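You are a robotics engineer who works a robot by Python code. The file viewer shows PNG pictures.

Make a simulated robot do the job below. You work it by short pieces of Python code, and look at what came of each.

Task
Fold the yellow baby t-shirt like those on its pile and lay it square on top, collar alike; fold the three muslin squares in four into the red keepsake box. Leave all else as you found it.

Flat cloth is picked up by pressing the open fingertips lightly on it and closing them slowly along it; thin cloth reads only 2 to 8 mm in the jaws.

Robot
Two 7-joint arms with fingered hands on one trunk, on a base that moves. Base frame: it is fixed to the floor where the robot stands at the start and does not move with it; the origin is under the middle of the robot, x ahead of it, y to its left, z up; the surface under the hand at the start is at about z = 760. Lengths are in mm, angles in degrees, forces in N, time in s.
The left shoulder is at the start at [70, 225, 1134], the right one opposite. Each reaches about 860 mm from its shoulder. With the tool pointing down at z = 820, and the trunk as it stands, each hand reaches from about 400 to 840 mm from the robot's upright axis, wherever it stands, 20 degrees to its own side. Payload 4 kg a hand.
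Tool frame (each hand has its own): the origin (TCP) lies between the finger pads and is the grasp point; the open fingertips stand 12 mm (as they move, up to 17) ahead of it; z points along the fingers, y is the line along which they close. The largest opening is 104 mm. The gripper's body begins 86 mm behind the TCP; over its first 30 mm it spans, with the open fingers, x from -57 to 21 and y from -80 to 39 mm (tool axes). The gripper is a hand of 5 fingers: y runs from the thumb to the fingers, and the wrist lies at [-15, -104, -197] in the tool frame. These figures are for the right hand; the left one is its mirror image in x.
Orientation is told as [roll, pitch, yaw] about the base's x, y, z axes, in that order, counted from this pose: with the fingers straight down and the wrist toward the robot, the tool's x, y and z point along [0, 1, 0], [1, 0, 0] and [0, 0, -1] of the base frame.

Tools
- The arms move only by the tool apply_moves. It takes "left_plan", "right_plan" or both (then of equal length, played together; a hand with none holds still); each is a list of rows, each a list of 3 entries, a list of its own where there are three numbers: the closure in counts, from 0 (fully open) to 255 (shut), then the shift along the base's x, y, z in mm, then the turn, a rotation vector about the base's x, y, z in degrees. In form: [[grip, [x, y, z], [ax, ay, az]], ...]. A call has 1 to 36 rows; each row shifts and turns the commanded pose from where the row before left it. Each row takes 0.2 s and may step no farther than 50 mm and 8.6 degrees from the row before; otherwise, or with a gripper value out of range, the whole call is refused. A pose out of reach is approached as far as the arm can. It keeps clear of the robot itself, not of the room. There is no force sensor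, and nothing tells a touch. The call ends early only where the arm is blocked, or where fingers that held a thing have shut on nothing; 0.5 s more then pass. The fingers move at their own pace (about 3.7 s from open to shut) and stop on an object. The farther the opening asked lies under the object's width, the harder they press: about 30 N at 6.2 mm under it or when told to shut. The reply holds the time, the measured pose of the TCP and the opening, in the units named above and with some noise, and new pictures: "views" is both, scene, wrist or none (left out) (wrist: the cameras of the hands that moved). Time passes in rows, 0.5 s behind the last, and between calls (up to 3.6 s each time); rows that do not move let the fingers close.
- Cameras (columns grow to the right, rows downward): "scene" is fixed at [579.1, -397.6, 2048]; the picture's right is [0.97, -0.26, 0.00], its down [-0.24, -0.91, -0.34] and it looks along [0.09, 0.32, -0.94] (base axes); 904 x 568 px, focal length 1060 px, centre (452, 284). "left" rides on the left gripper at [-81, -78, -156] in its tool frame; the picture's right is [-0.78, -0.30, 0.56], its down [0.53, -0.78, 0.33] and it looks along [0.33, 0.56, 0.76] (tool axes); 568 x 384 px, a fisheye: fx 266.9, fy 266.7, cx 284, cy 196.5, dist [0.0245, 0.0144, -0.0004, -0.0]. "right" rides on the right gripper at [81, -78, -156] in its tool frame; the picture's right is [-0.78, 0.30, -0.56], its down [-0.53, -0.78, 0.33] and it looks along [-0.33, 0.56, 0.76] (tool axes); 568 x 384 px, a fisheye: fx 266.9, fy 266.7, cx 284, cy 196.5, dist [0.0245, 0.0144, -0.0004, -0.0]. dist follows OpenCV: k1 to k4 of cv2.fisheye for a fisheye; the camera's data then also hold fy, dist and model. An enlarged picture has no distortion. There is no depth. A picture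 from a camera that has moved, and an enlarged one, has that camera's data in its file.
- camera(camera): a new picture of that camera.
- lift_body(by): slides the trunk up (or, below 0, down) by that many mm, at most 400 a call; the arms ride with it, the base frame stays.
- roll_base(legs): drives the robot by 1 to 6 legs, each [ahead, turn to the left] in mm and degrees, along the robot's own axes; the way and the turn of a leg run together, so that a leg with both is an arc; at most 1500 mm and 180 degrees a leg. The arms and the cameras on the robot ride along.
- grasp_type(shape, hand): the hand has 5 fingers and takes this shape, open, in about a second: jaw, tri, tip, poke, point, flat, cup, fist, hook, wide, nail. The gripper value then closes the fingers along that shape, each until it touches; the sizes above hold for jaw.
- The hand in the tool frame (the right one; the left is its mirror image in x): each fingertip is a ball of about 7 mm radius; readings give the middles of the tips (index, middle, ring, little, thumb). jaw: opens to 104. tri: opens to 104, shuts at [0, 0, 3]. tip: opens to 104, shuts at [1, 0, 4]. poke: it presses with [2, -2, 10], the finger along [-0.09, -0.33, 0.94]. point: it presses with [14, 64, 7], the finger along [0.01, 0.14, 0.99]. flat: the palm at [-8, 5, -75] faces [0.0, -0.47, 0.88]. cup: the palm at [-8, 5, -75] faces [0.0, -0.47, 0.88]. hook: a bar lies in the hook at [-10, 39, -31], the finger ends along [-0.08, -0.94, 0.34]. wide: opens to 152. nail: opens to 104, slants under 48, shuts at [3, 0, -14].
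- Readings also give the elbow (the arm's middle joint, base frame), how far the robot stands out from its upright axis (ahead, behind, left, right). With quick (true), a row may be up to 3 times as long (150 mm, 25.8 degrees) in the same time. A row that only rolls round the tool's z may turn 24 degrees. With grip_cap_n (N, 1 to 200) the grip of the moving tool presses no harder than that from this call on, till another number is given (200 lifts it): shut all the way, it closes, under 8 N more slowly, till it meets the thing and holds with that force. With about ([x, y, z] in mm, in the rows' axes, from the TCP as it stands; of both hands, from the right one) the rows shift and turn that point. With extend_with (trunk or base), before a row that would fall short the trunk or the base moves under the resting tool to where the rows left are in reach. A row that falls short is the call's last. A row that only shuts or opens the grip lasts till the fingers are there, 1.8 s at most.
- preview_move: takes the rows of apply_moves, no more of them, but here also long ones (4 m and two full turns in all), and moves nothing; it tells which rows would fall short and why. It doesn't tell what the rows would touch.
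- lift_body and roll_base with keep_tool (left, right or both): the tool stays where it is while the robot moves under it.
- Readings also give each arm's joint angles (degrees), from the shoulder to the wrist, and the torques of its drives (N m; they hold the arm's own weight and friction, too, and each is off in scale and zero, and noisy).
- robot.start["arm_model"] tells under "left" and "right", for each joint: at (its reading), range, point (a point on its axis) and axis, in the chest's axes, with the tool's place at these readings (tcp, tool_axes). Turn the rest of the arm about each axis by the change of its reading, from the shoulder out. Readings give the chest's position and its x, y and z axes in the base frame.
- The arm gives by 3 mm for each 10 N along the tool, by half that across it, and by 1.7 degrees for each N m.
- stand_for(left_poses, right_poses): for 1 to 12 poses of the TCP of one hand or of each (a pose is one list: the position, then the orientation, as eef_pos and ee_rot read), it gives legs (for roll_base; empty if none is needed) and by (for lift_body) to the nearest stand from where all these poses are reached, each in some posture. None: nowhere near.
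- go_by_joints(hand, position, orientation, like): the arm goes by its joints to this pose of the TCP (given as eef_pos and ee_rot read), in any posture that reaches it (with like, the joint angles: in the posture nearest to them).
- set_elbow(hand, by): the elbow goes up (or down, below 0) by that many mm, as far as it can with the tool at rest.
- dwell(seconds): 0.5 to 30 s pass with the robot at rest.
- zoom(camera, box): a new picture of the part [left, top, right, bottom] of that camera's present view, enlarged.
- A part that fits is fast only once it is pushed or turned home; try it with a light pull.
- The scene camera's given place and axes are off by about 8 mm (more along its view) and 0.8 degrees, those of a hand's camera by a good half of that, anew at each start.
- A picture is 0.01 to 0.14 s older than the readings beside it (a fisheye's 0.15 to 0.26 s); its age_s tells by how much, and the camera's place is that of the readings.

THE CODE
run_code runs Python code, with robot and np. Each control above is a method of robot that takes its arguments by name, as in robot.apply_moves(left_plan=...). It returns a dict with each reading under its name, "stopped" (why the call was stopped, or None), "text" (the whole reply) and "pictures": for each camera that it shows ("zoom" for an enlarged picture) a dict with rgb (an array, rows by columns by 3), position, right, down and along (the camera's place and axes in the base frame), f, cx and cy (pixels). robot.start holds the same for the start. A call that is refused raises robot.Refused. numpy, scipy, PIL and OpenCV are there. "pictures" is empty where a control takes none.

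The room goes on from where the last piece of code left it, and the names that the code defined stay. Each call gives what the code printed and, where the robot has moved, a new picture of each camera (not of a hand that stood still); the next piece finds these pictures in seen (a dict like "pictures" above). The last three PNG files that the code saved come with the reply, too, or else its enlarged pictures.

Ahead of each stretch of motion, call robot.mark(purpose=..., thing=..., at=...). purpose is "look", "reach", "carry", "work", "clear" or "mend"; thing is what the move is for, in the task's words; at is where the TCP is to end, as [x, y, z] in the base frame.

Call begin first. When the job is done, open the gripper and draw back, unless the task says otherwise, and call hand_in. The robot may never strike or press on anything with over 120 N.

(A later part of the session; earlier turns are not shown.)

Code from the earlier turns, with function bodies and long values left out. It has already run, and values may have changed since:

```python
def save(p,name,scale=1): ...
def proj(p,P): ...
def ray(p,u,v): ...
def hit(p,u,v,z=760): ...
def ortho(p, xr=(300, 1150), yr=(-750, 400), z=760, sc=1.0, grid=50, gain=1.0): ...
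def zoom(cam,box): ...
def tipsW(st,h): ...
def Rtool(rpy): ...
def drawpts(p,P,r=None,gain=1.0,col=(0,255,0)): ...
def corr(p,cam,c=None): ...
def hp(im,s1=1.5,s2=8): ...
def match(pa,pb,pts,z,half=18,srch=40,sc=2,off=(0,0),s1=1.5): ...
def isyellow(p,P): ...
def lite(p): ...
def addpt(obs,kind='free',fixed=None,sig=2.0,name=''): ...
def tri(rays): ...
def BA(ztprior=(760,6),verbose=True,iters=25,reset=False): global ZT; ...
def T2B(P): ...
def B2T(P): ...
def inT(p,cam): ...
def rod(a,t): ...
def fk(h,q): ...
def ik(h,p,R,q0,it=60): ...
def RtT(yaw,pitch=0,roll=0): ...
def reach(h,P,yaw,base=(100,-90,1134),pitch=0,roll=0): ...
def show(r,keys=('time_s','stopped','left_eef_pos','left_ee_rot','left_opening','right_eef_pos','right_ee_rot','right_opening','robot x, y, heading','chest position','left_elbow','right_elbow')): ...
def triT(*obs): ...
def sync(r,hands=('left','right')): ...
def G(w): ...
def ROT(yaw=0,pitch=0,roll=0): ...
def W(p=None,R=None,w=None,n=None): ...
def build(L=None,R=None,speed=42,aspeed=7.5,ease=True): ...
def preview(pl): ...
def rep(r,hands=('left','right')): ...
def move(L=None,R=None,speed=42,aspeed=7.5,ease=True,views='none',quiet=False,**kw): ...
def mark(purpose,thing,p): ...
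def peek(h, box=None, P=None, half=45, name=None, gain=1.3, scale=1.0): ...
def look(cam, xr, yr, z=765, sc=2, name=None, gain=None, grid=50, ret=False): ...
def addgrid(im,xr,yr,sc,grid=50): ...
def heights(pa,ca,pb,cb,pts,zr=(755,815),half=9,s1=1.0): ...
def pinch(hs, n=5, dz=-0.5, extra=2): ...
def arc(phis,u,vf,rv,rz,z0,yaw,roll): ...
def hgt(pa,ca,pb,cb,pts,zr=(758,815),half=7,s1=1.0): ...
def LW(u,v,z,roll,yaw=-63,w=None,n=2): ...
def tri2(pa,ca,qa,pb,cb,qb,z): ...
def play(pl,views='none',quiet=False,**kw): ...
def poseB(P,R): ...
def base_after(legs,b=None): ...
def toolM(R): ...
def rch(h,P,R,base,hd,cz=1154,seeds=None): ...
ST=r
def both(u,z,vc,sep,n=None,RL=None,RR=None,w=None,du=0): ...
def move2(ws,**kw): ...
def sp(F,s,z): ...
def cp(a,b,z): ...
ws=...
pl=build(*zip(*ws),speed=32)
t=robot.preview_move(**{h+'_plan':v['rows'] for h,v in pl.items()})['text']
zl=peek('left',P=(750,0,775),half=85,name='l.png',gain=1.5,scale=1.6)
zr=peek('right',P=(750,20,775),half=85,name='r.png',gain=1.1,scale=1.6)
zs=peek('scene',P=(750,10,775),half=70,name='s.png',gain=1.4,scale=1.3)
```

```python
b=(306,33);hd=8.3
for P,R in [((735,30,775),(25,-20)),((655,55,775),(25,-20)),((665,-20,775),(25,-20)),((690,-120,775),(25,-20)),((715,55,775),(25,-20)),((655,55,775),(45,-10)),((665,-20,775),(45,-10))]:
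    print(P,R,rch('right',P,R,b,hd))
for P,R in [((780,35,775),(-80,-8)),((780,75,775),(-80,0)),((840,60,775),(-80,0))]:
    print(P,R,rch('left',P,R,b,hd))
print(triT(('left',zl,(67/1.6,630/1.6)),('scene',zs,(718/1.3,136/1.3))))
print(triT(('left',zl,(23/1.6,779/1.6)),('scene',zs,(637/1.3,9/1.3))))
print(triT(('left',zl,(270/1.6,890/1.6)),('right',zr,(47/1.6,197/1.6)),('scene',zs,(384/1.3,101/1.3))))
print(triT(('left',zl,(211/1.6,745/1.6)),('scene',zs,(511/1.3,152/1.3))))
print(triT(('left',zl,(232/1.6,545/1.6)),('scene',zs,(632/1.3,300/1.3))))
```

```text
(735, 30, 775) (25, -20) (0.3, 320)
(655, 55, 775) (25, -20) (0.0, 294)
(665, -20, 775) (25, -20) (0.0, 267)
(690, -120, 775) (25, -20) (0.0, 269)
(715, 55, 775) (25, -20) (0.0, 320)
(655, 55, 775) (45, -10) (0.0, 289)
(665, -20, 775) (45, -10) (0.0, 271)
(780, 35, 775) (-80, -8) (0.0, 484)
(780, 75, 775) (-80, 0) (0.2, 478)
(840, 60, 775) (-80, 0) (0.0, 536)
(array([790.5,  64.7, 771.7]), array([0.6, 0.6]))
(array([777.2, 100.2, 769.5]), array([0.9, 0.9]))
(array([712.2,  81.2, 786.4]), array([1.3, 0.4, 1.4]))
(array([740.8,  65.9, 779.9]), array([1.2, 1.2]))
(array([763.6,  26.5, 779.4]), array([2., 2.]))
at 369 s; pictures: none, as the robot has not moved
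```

```python
mark('mend','white muslin square',(783,56,775))
r=move(L=[W((783,40,815),(-70,-4),w=60,n=6),W((787,18,790),(-80,-5),n=2),W((787,18,774.8),n=2)],quiet=True)
r=move(L=[W((783,55,774.8),n=4),W(n=1)])
look('left',(660,890),(-180,140),765,2.8,'l.png',gain=1.3); look('right',(660,890),(-180,140),765,2.8,'r.png'); look('scene',(660,890),(-180,140),765,2.8,'s.png')
```

```text
t 372.2 left [784.6  53.1 776.5] err [ 1.6 -1.9  1.7] [-0.1 -0.3 -0. ] open 61.2 elbowT [ 617.  422. 1065.] chestz 1153.2
    q [74.2, 24.0, -101.9, 89.0, 98.5, -33.4, -34.5] tq [14.95, 0.41, 5.07, 0.75, 0.15, 0.27, 0.05] 
    tips [[-5.8, 36.8, 3.3], [11.0, 37.0, 4.4], [28.8, 38.0, 1.6], [42.9, 38.8, -11.9], [0.2, -37.7, 3.0]]
at 372 s; pictures: scene, left, l.png, r.png, s.png
```

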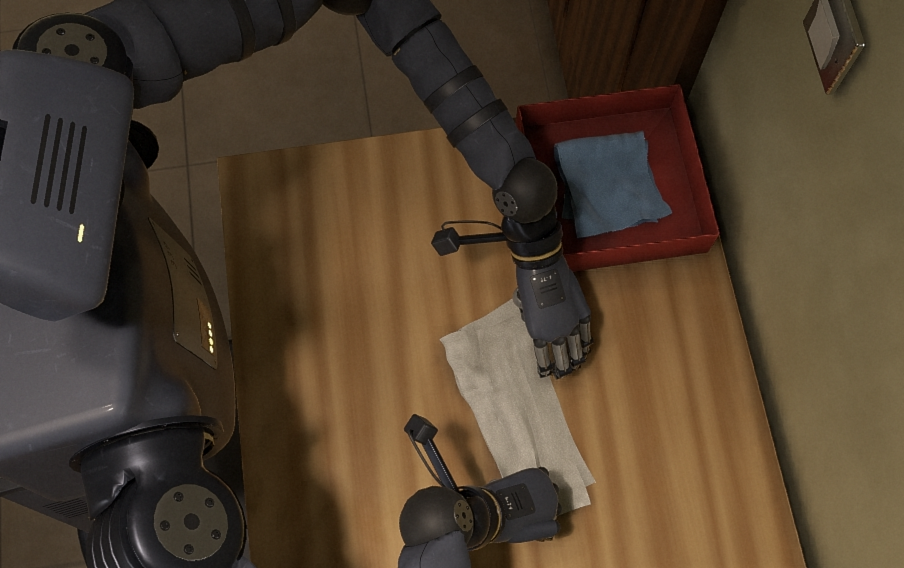

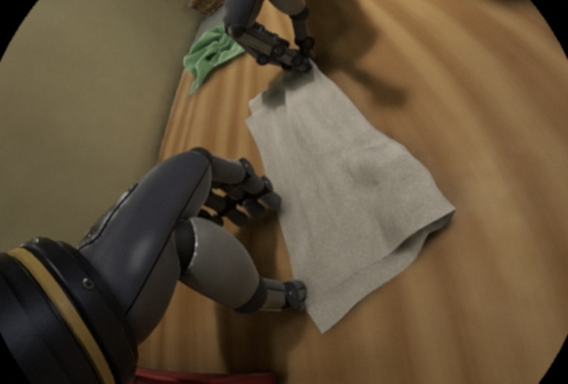

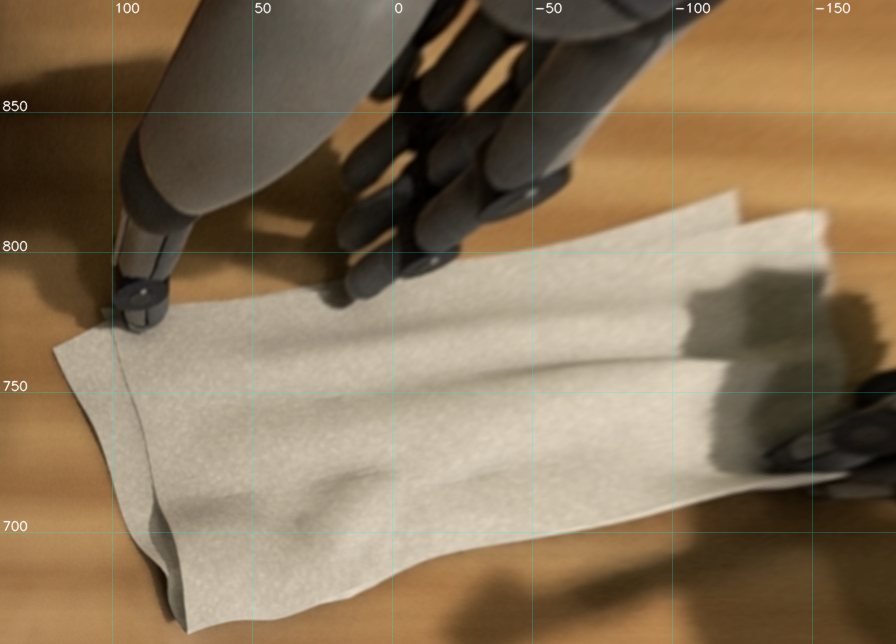

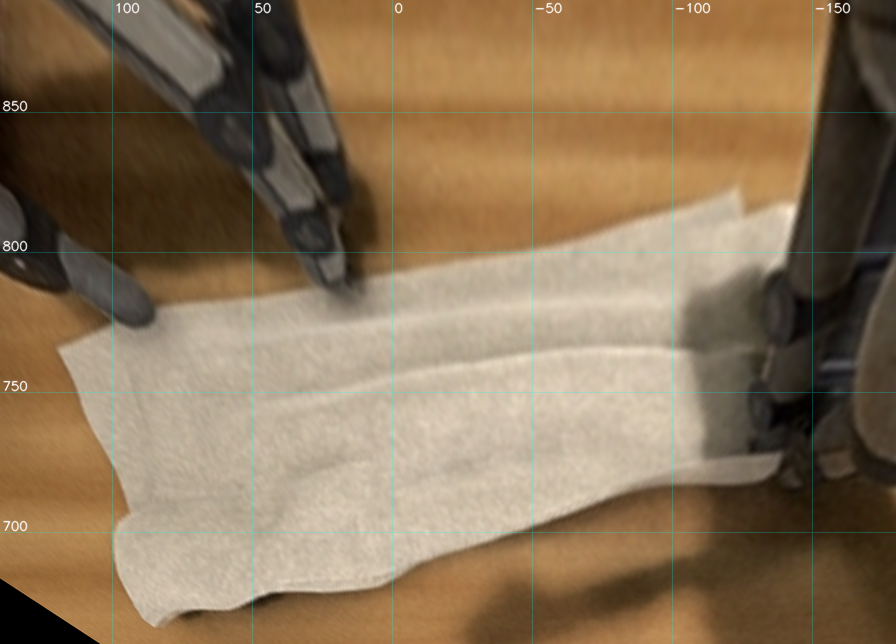

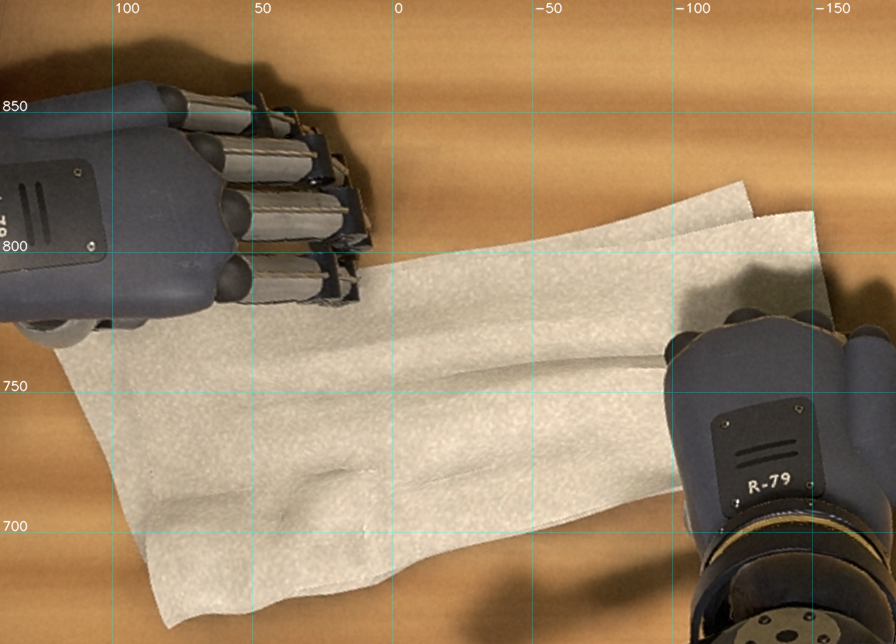

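```python
mark('clear','white muslin square',(830,-125,825))
r=move(R=[W(w=26,n=1)],quiet=True)
print(ST['right_opening'])
r=move(R=[W((726,-141,805),n=2),W((780,-140,828),(10,-4),n=2),W((842,-122,815),(10,-8),n=2),W(n=1)])
look('left',(660,890),(-180,140),765,2.8,'l.png',gain=1.3); look('right',(660,890),(-180,140),765,2.8,'r.png'); look('scene',(660,890),(-180,140),765,2.8,'s.png')
```

```text
26.4
t 375.2 right [ 842.1 -122.5  814.7] err [ 0.1 -0.5 -0.3] [0.1 0.2 0.2] open 26.7 elbowT [ 597. -437. 1070.] chestz 1153.2
    q [61.3, 61.5, -87.7, 121.0, 21.7, -60.1, 76.8] tq [11.74, 4.07, 8.41, 0.78, -0.96, 0.26, -0.2] 
    tips [[5.7, 20.1, 4.4], [-11.6, 19.8, 4.0], [-28.3, 20.7, -0.5], [-43.2, 23.2, -12.0], [0.4, -21.4, 3.4]]
at 375 s; pictures: scene, right, l.png, r.png, s.png
```

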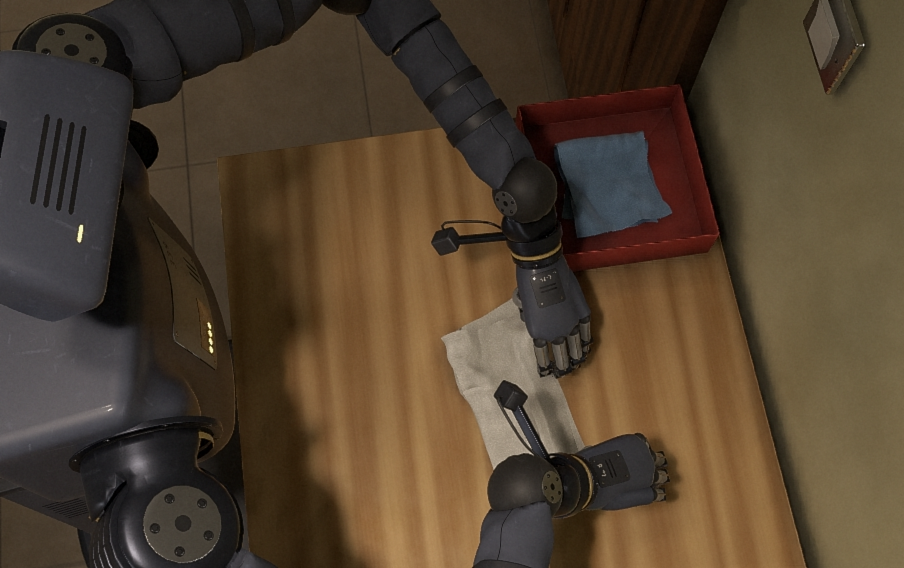

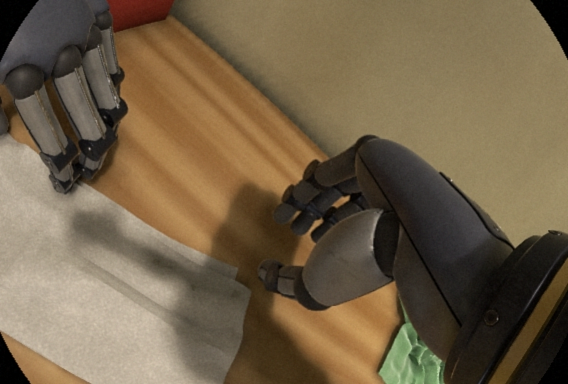

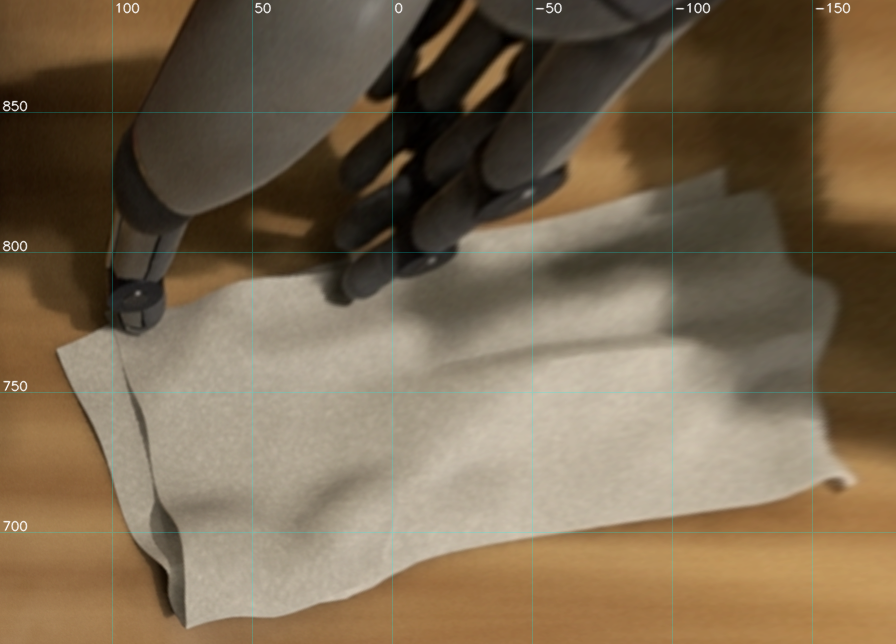

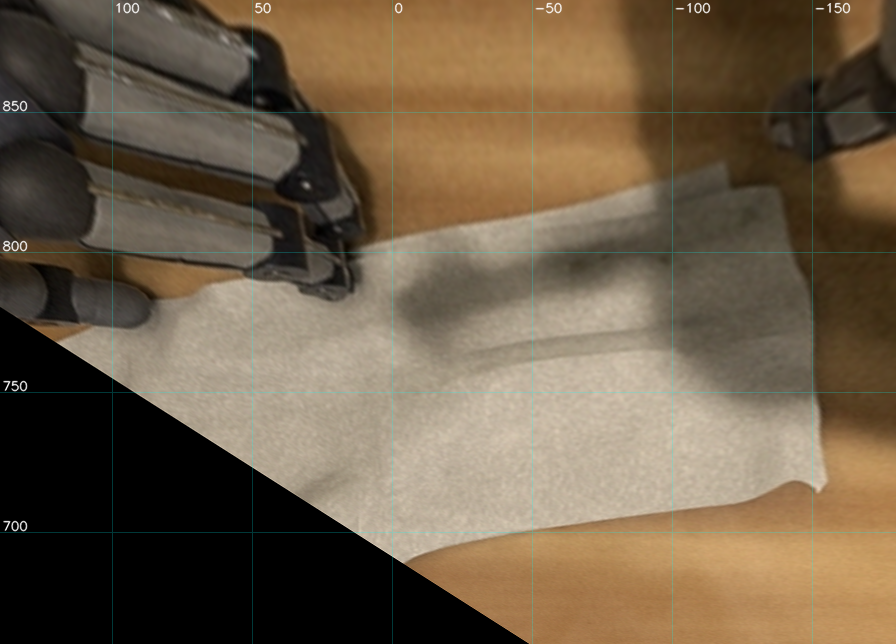

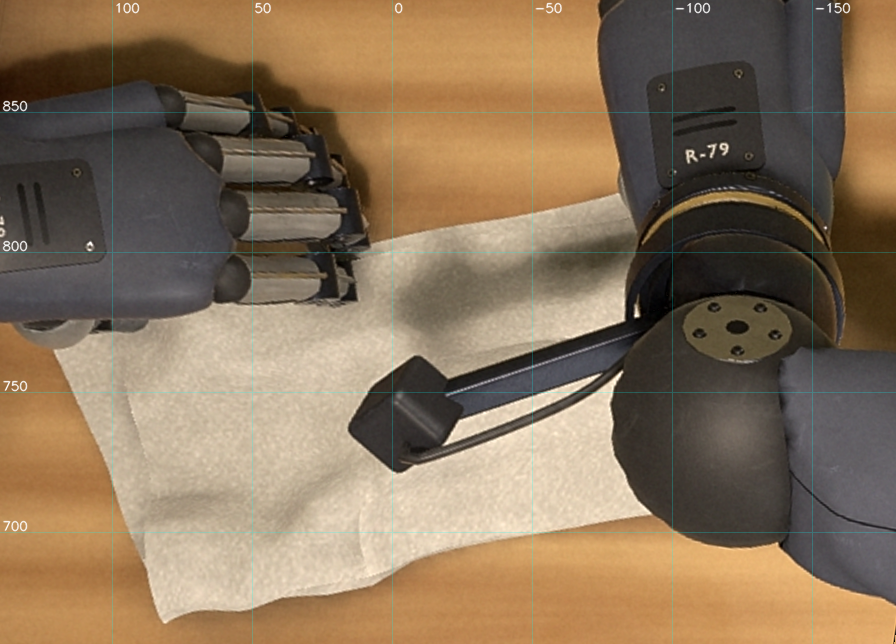

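```python
z=look('right',(795,850),(-150,-80),763,12,'r.png',gain=1.5,grid=10)
z=look('left',(745,800),(65,135),764,12,'l.png',gain=1.7,grid=10)
```

```text
at 375 s; pictures: r.png, l.png
```

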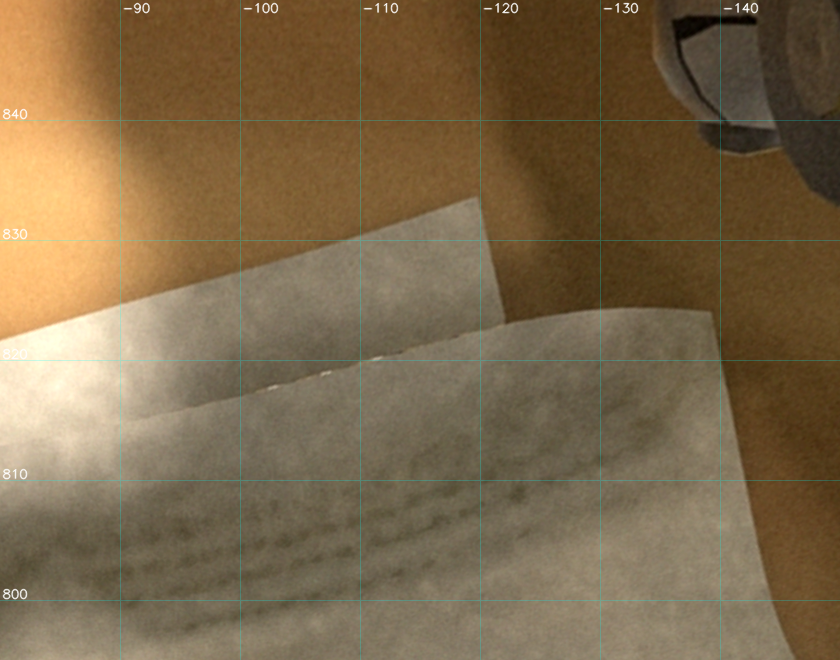

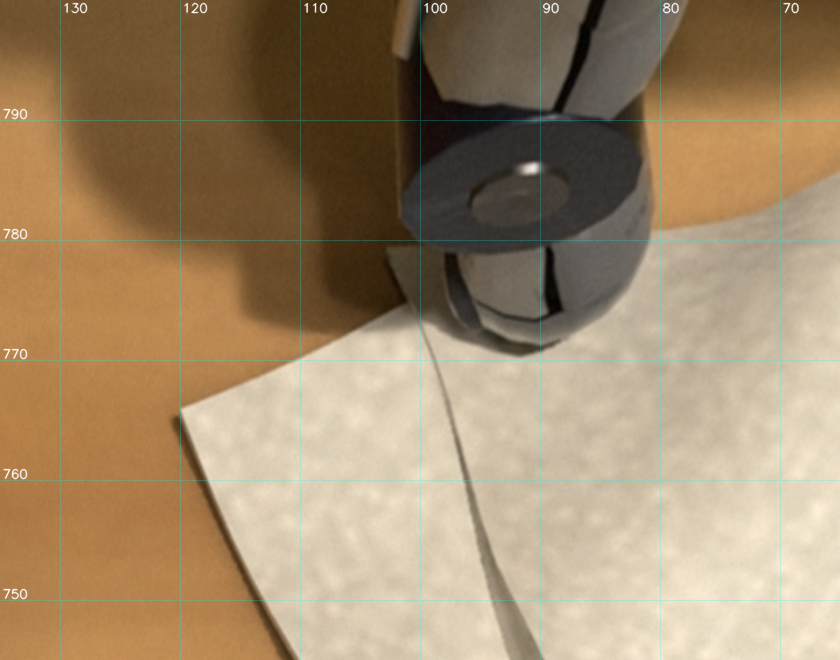

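```python
mark('mend','white muslin square',(776,77,775))
r=move(R=[W((847,-108.4,786),n=2),W((847,-108.4,773.4),n=2)],quiet=True)
r=move(L=[W((776,77,775.0),n=3),W(n=1)])
look('left',(660,890),(-180,140),765,2.8,'l.png',gain=1.3); look('right',(660,890),(-180,140),765,2.8,'r.png'); look('scene',(660,890),(-180,140),765,2.8,'s.png')
```

```text
t 377.3 left [776.5  75.1 776.5] err [ 0.5 -1.9  1.5] [-0.1 -0.4 -0. ] open 60.7 elbowT [ 607.  440. 1069.] chestz 1153.8
    q [74.4, 27.7, -102.6, 91.7, 99.5, -33.0, -36.5] tq [14.98, 0.69, 5.0, 1.03, 0.12, 0.2, 0.12] 
    tips [[-5.8, 36.8, 3.3], [11.0, 37.0, 4.4], [28.8, 38.0, 1.6], [42.9, 38.8, -11.9], [0.0, -37.3, 4.4]]
at 378 s; pictures: scene, right, left, l.png, r.png, s.png
```

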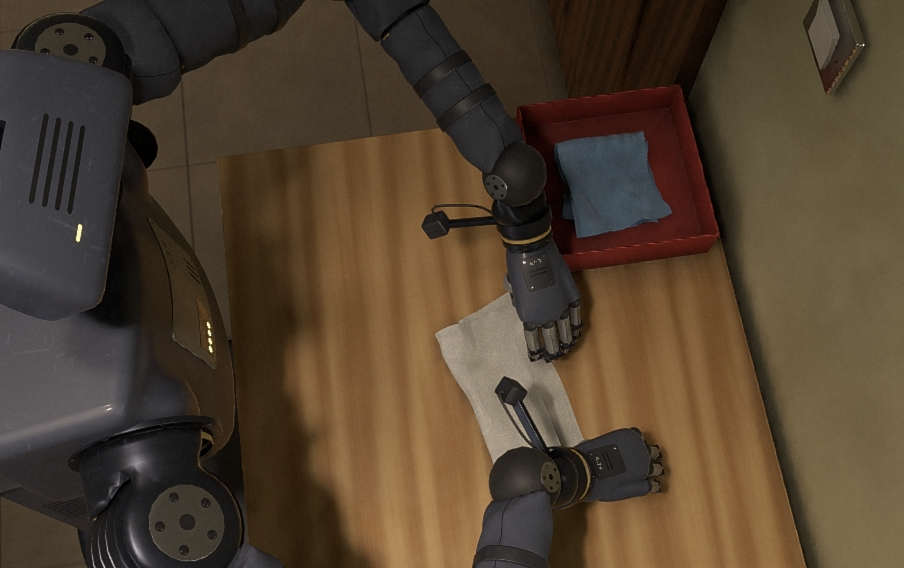

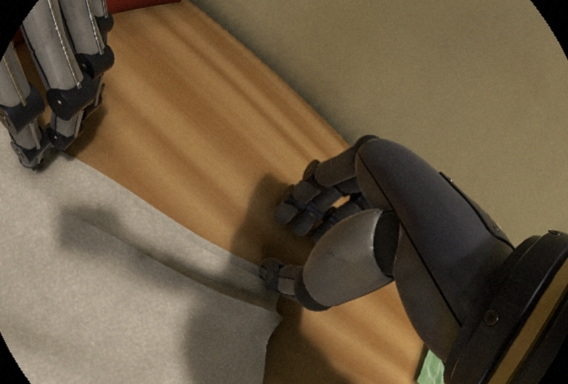

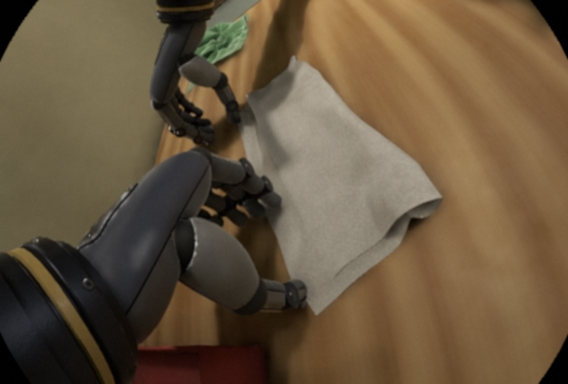

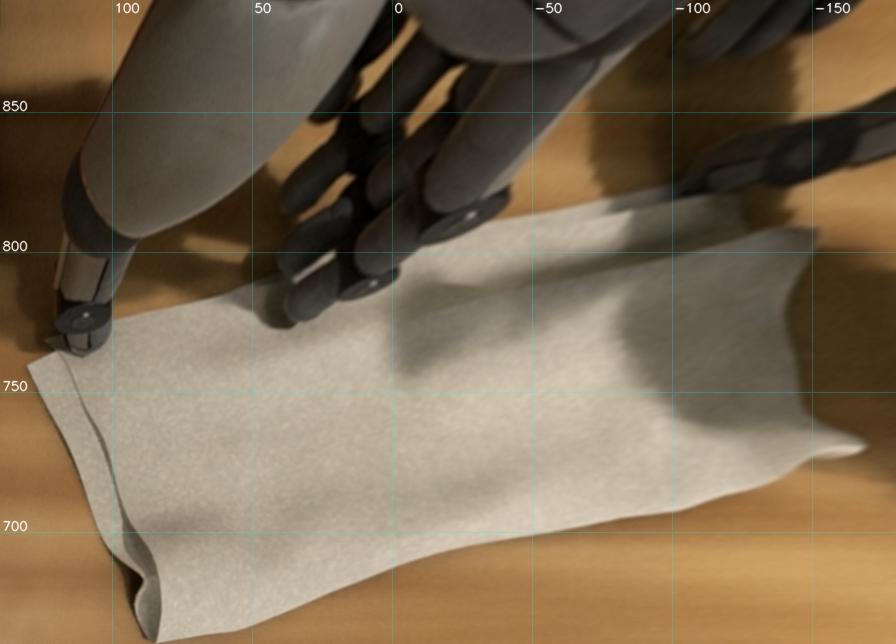

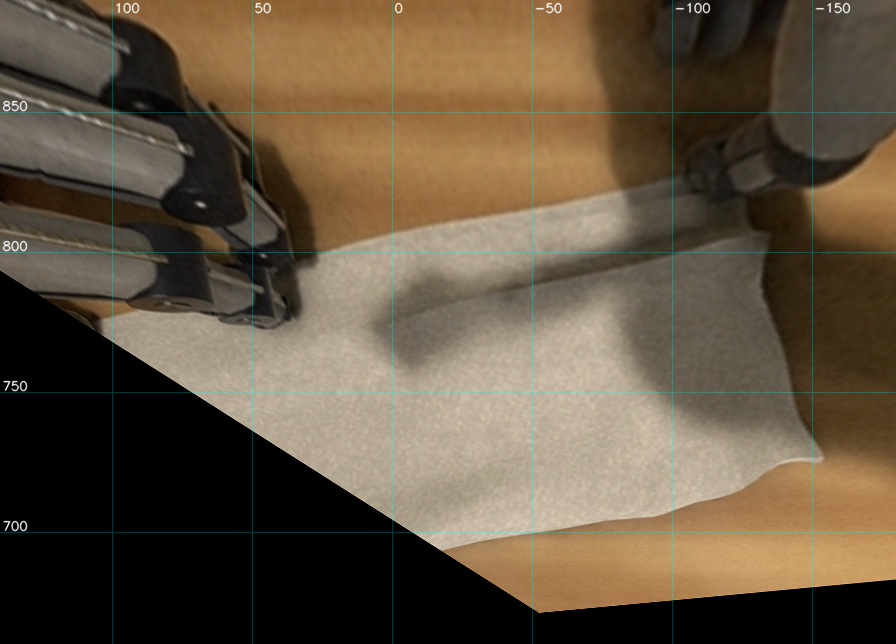

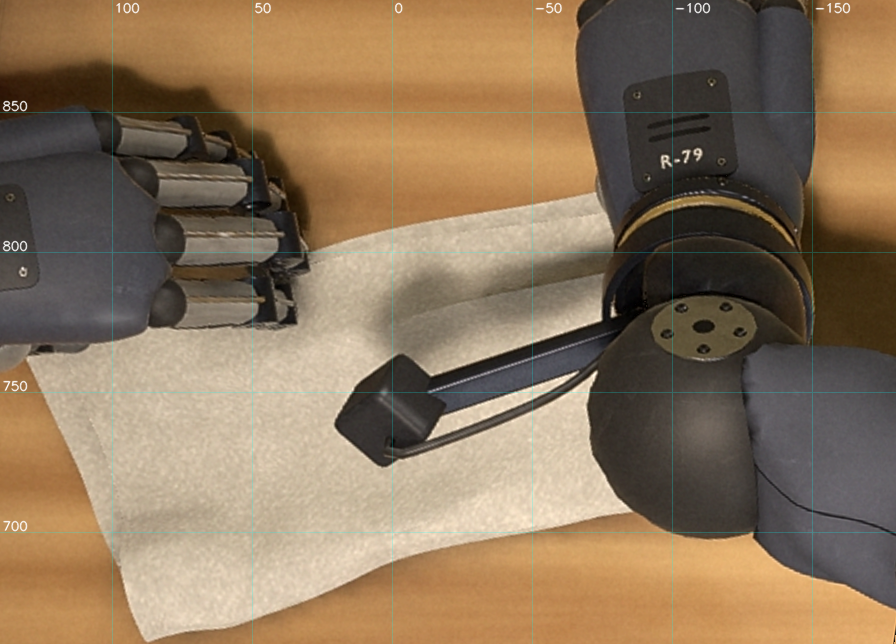

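```python
mark('reach','white muslin square',(745,-10,830))
r=move(L=[W((776,77,795),n=1.5),W((760,35,832),(-77,-1),w=46,n=2),W((748,0,835),(-76,-0.6),n=2),W(n=1)],
       R=[W((848,-110,795),n=1.5),W((845,-180,835),(22,-3),n=2),W((830,-250,850),(35,0),n=2),W(n=1)])
look('left',(630,870),(-180,150),765,2.8,'l.png',gain=1.3); look('right',(630,870),(-180,150),765,2.8,'r.png'); look('scene',(630,870),(-180,150),765,2.8,'s.png')
```

```text
t 379.3 left [748.6  -0.6 834.1] err [ 0.6 -0.6 -0.9] [-0.   0.2 -0.1] open 46.1 elbowT [ 645.  387. 1124.] chestz 1152.6
    q [85.9, 17.1, -106.9, 99.3, 83.6, -35.3, -0.8] tq [15.58, -0.05, 6.86, 0.25, 0.18, 0.8, 0.08] 
    tips [[-6.1, 30.7, 4.5], [10.9, 29.5, 3.8], [27.3, 30.5, 1.4], [42.7, 33.0, -12.5], [0.2, -30.5, 2.9]]
t 379.3 right [ 830.5 -249.7  850.1] err [0.5 0.3 0.1] [ 0.3 -0.3 -0. ] open 27.2 elbowT [ 509. -494. 1135.] chestz 1152.6
    q [74.5, 82.8, -92.9, 112.3, 77.0, -36.7, 6.5] tq [9.49, 2.84, 9.78, 0.43, -0.02, 0.58, -0.09] 
    tips [[5.7, 20.1, 4.4], [-11.6, 19.8, 4.0], [-28.3, 20.7, -0.5], [-43.2, 23.2, -12.0], [0.4, -21.4, 3.4]]
at 379 s; pictures: scene, right, left, l.png, r.png, s.png
```

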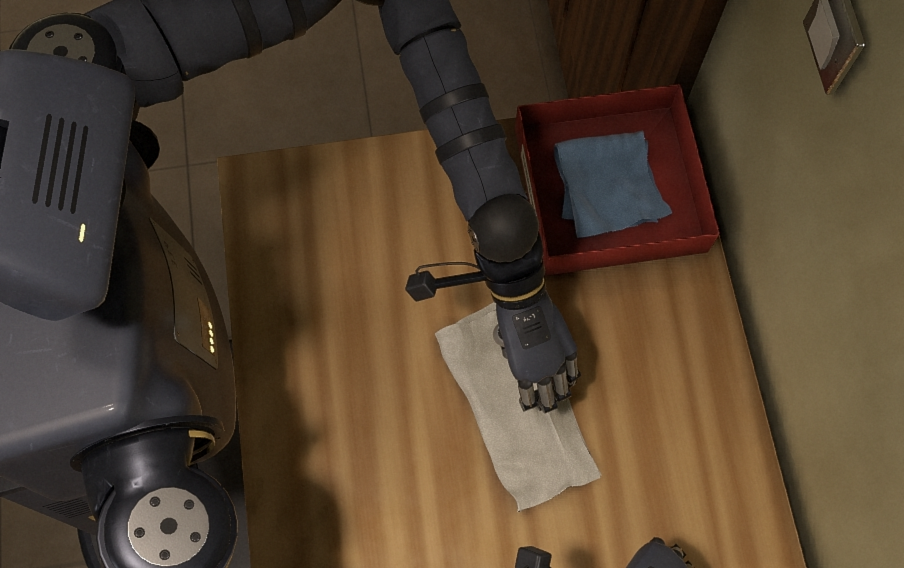

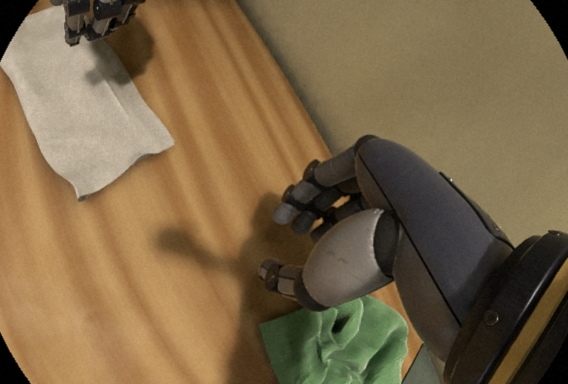

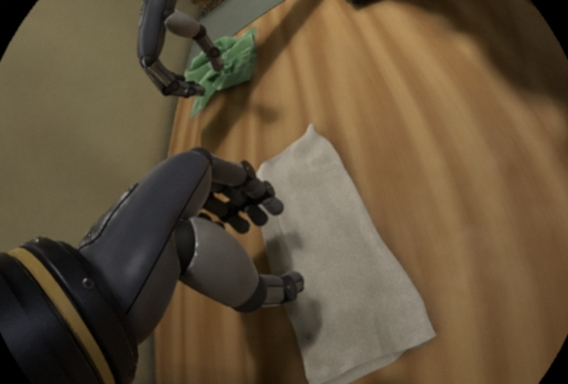

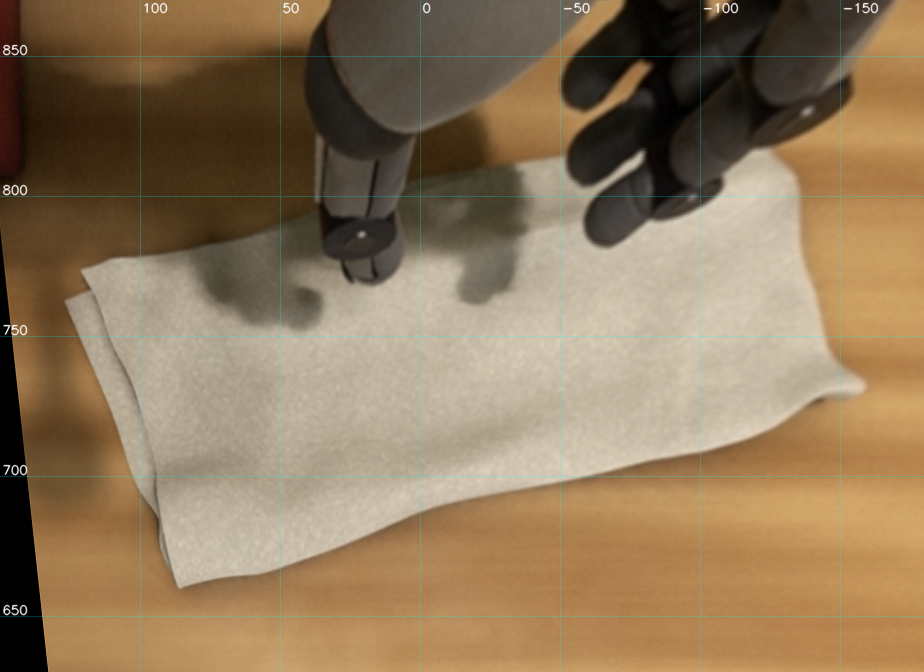

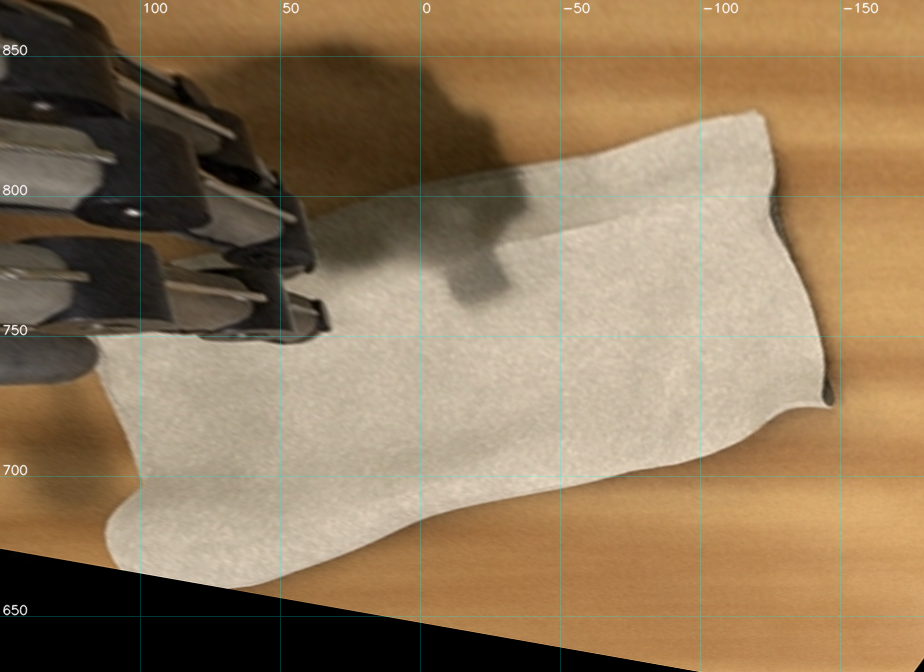

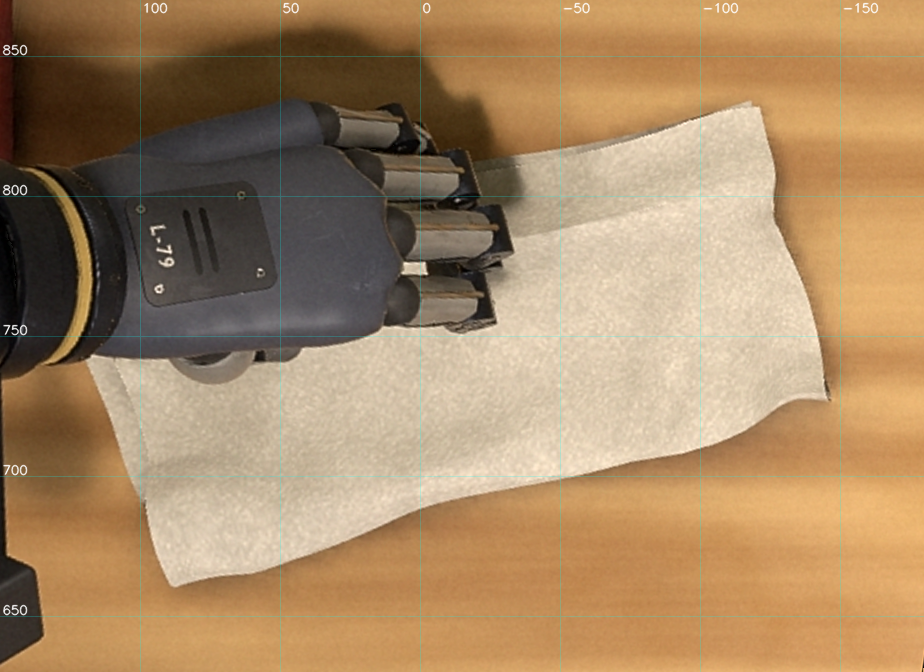

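```python
mark('reach','white muslin square',(742.5,-21,771))
r=move(L=[W((743,-20,790),(-75,-0.6),n=2),W((742.5,-21,770.9),n=3),W(n=1)])
r=pinch({'left':0},n=8)
look('scene',(630,870),(-180,150),765,2.8,'s.png')
mark('work','white muslin square',(744,-21,795))
r=move(L=[W((744,-21,795),n=2),W(n=1)])
zl=peek('left',P=(743,-21,780),half=110,name='l.png',gain=1.4,scale=1.3)
zr=peek('right',P=(743,-21,780),half=60,name='r.png',gain=1.1,scale=1.3)
```

```text
t 380.8 left [743.5 -21.7 772.9] err [ 1.  -0.7  2. ] [0.2 0.1 0.1] open 47.2 elbowT [ 648.  362. 1083.] chestz 1152.7
    q [78.9, 12.4, -109.5, 93.7, 73.9, -31.9, 4.5] tq [14.19, -1.35, 4.53, 0.56, -0.08, 0.41, 0.09] 
    tips [[-6.1, 30.7, 4.5], [10.9, 29.5, 3.8], [27.8, 29.7, 1.1], [42.7, 33.0, -12.5], [0.0, -32.4, 3.1]]
t 385.0 left [743.5 -22.5 773. ] err [ 1.  -1.5  2.6] [-0.2 -0.1  0.2] open 0.0 elbowT [ 648.  363. 1082.] chestz 1152.6
    q [78.7, 12.5, -109.4, 93.7, 73.7, -31.6, 4.6] tq [12.85, -0.78, 3.52, 0.95, 0.09, 0.01, 0.07] 
    tips [[-6.7, 1.4, 2.7], [11.3, -0.5, 3.4], [27.9, 0.0, -0.1], [42.6, 2.6, -11.8], [0.3, -12.5, 2.8]]
t 385.8 left [744.5 -20.8 794.1] err [ 0.5  0.2 -0.9] [ 0.  -0.   0.2] open 0.0 elbowT [ 650.  366. 1099.] chestz 1153.2
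    q [81.6, 13.0, -109.1, 95.7, 75.8, -32.7, 5.1] tq [15.47, -1.45, 6.37, 0.73, 0.06, 0.73, 0.09] 
    tips [[-5.7, 2.0, 3.7], [10.9, 0.5, 3.8], [27.9, 0.0, -0.1], [42.6, 2.6, -11.8], [0.3, -12.5, 2.8]]
at 386 s; pictures: scene, left, s.png, l.png, r.png
```

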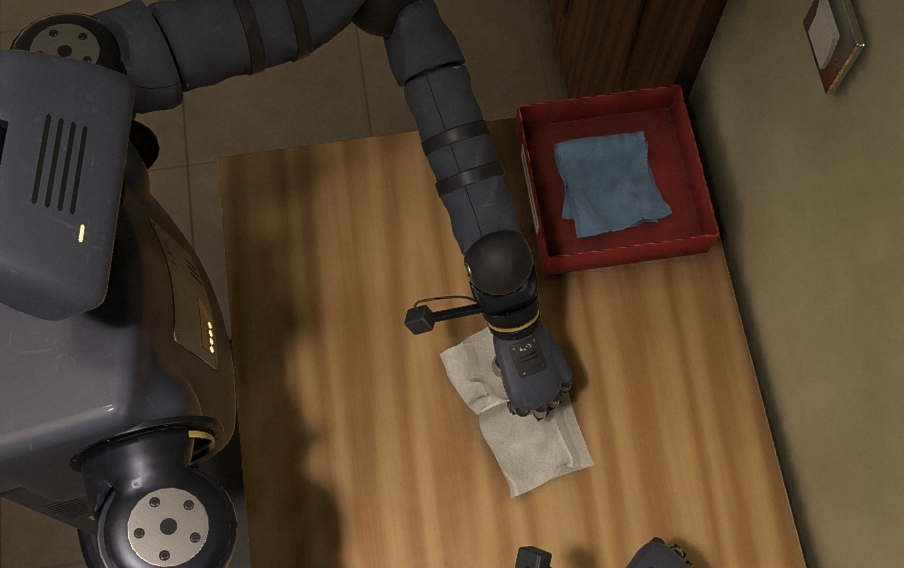

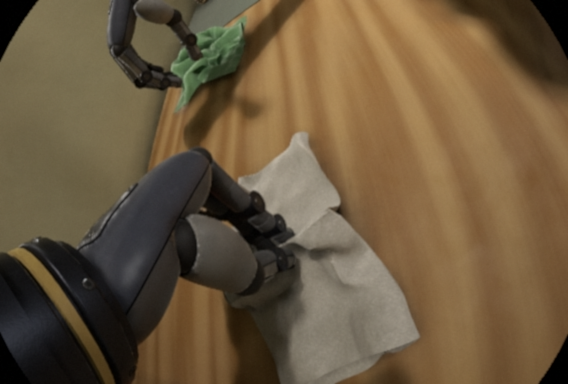

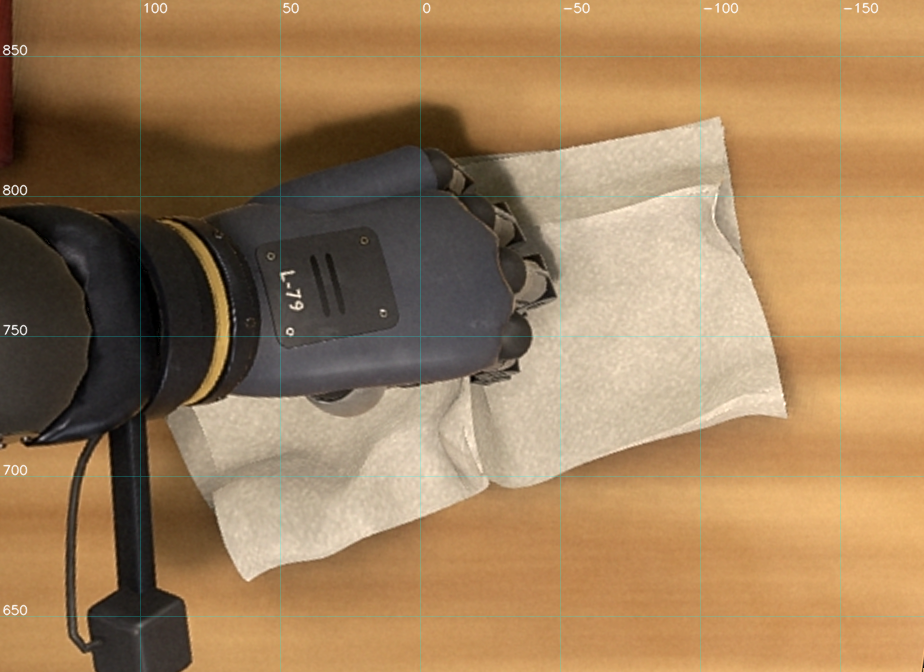

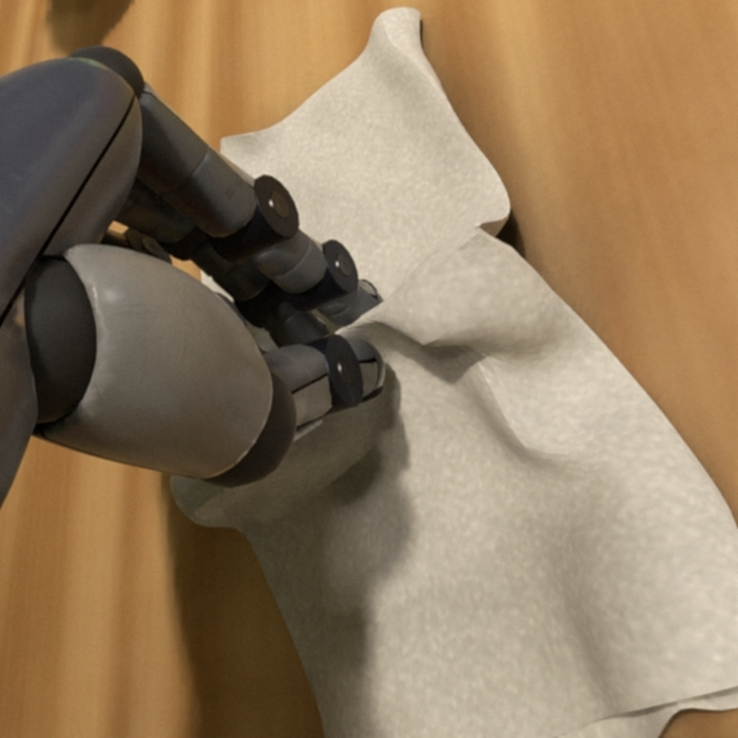

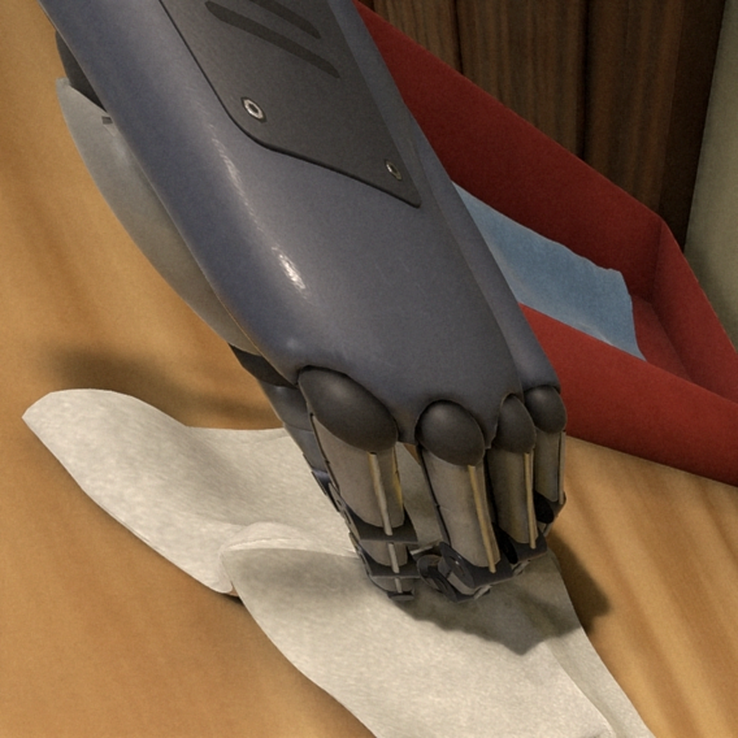

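```python
mark('carry','white muslin square',(911,75,895))
r=move(L=[W((752,-18,850),(-77,0),n=2),W((800,5,898),(-82,0),n=2),W((870,40,900),(-88,0)),W((911,75,895),(-90,0)),W(n=1)],speed=38)
zl=peek('left',P=(911,75,830),half=80,name='l.png',gain=1.5,scale=1.3)
zr=peek('right',P=(911,75,830),half=50,name='r.png',gain=1.1,scale=1.3)
zs=peek('scene',P=(911,75,830),half=80,name='s.png',gain=1.4,scale=1.1)
```

```text
t 388.0 left [911.1  74.5 893.3] err [ 0.1 -0.5 -1.7] [-0.2  0.3  0.1] open 0.0 elbowT [ 660.  338. 1114.] chestz 1153.8
    q [83.0, 8.2, -88.5, 50.6, 117.3, -66.8, -63.5] tq [20.54, -0.22, 5.17, 0.8, 0.54, 0.45, 0.19] 
    tips [[-5.7, 2.0, 3.7], [12.4, 1.3, 4.0], [27.9, 0.0, -0.1], [42.6, 2.6, -11.8], [0.4, -11.8, 2.8]]
at 389 s; pictures: scene, left, l.png, r.png, s.png
```

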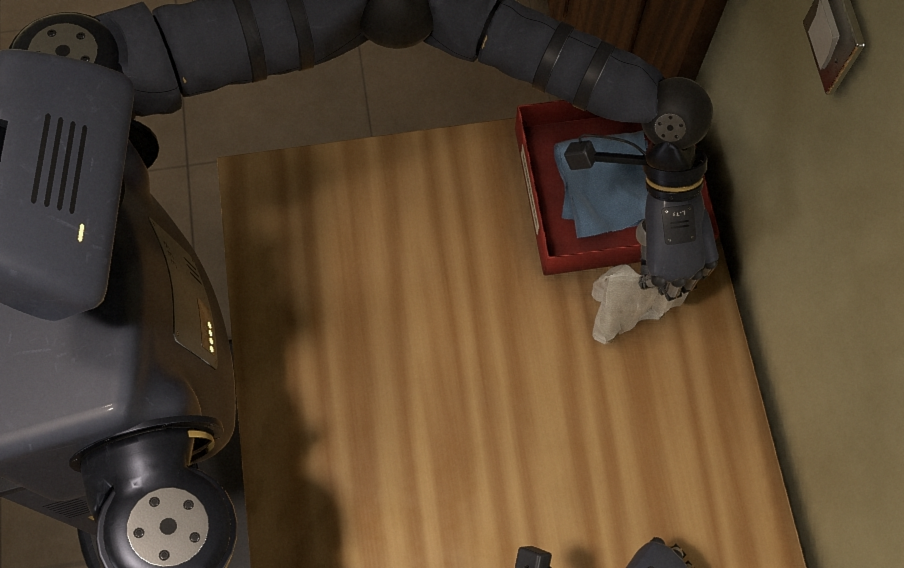

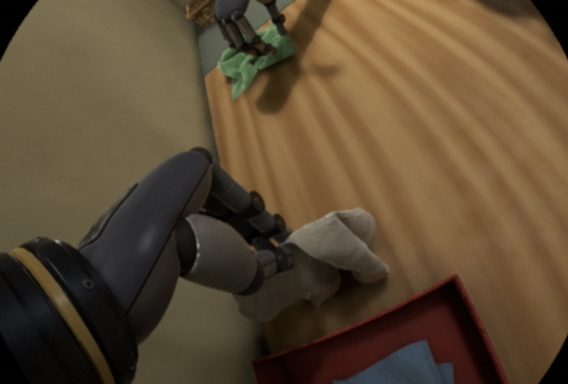

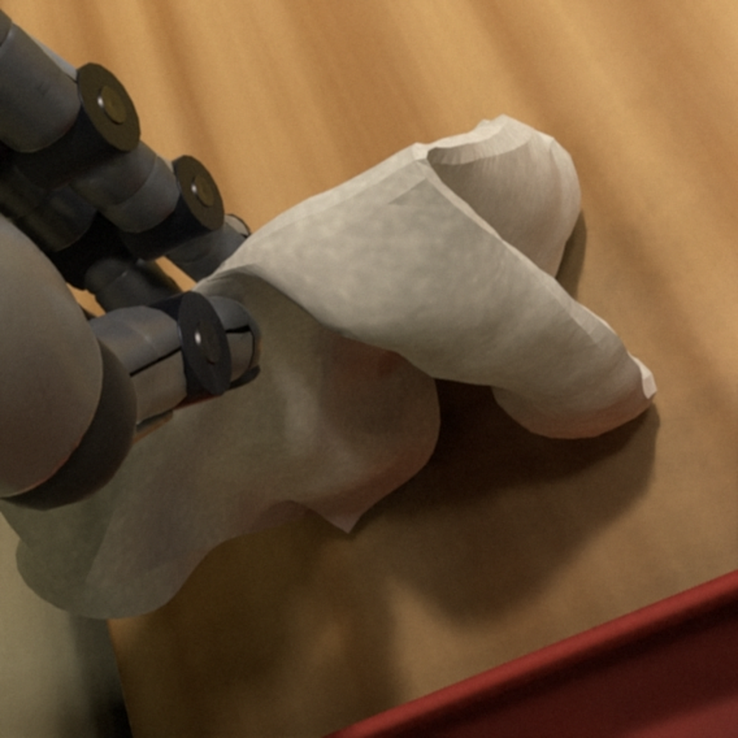

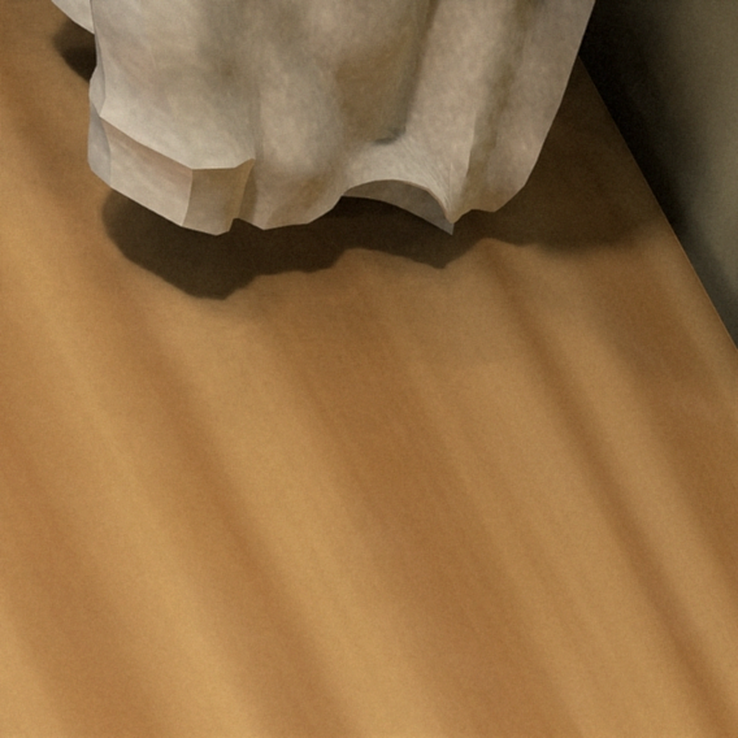

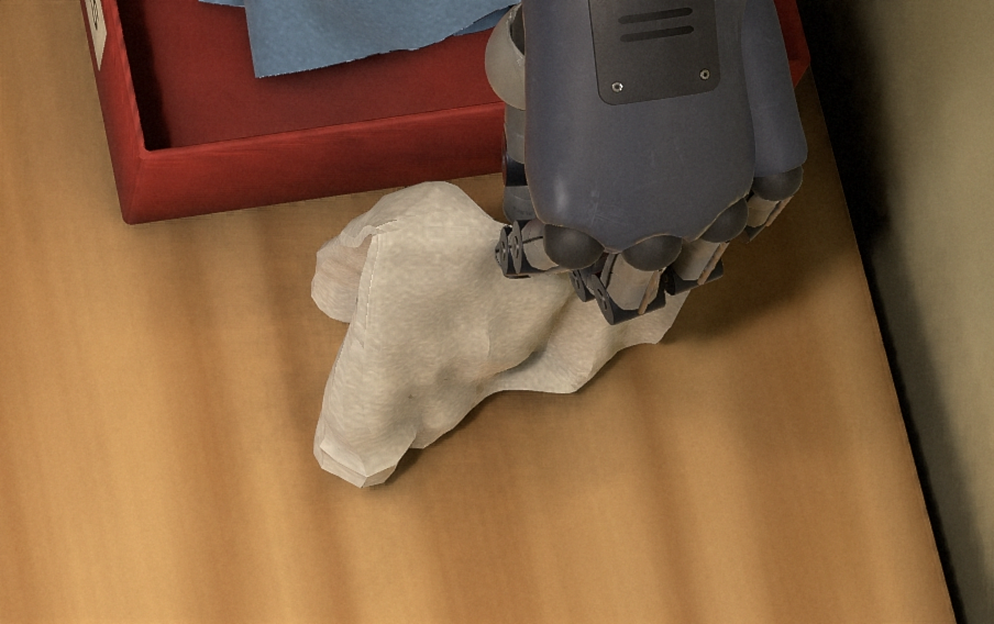

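```python
mark('carry','white muslin square',(910,292,797))
pl=build(L=[W((911,135,880)),W((911,200,856)),W((910,255,822)),W((910,292,797)),W(n=1)],speed=30)
t=robot.preview_move(**{h+'_plan':v['rows'] for h,v in pl.items()})['text']; print(t[:100])
if t.startswith('every'):
    r=play(pl)
    look('left',(800,1040),(130,380),775,3,'l.png',gain=1.5); look('scene',(800,1040),(130,380),775,3,'s.png')
```

```text
every row is in reach
left fingertips at the last pose, as now bent (base frame): [[932.0, 183.0, 79
t 391.2 left [910.  291.8 795.3] err [ 0.  -0.2 -1.7] [-0.1  0.1 -0.2] open 0.0 elbowT [ 625.  409. 1067.] chestz 1153.1
    q [73.7, 21.7, -85.8, 35.8, 120.8, -75.8, -93.3] tq [20.21, 0.4, 3.98, 0.95, 0.58, 0.03, 0.15] 
    tips [[-5.7, 2.0, 3.7], [12.4, 1.3, 4.0], [27.9, 0.0, -0.1], [42.6, 2.6, -11.8], [0.4, -11.8, 2.8]]
at 391 s; pictures: scene, left, l.png, s.png
```

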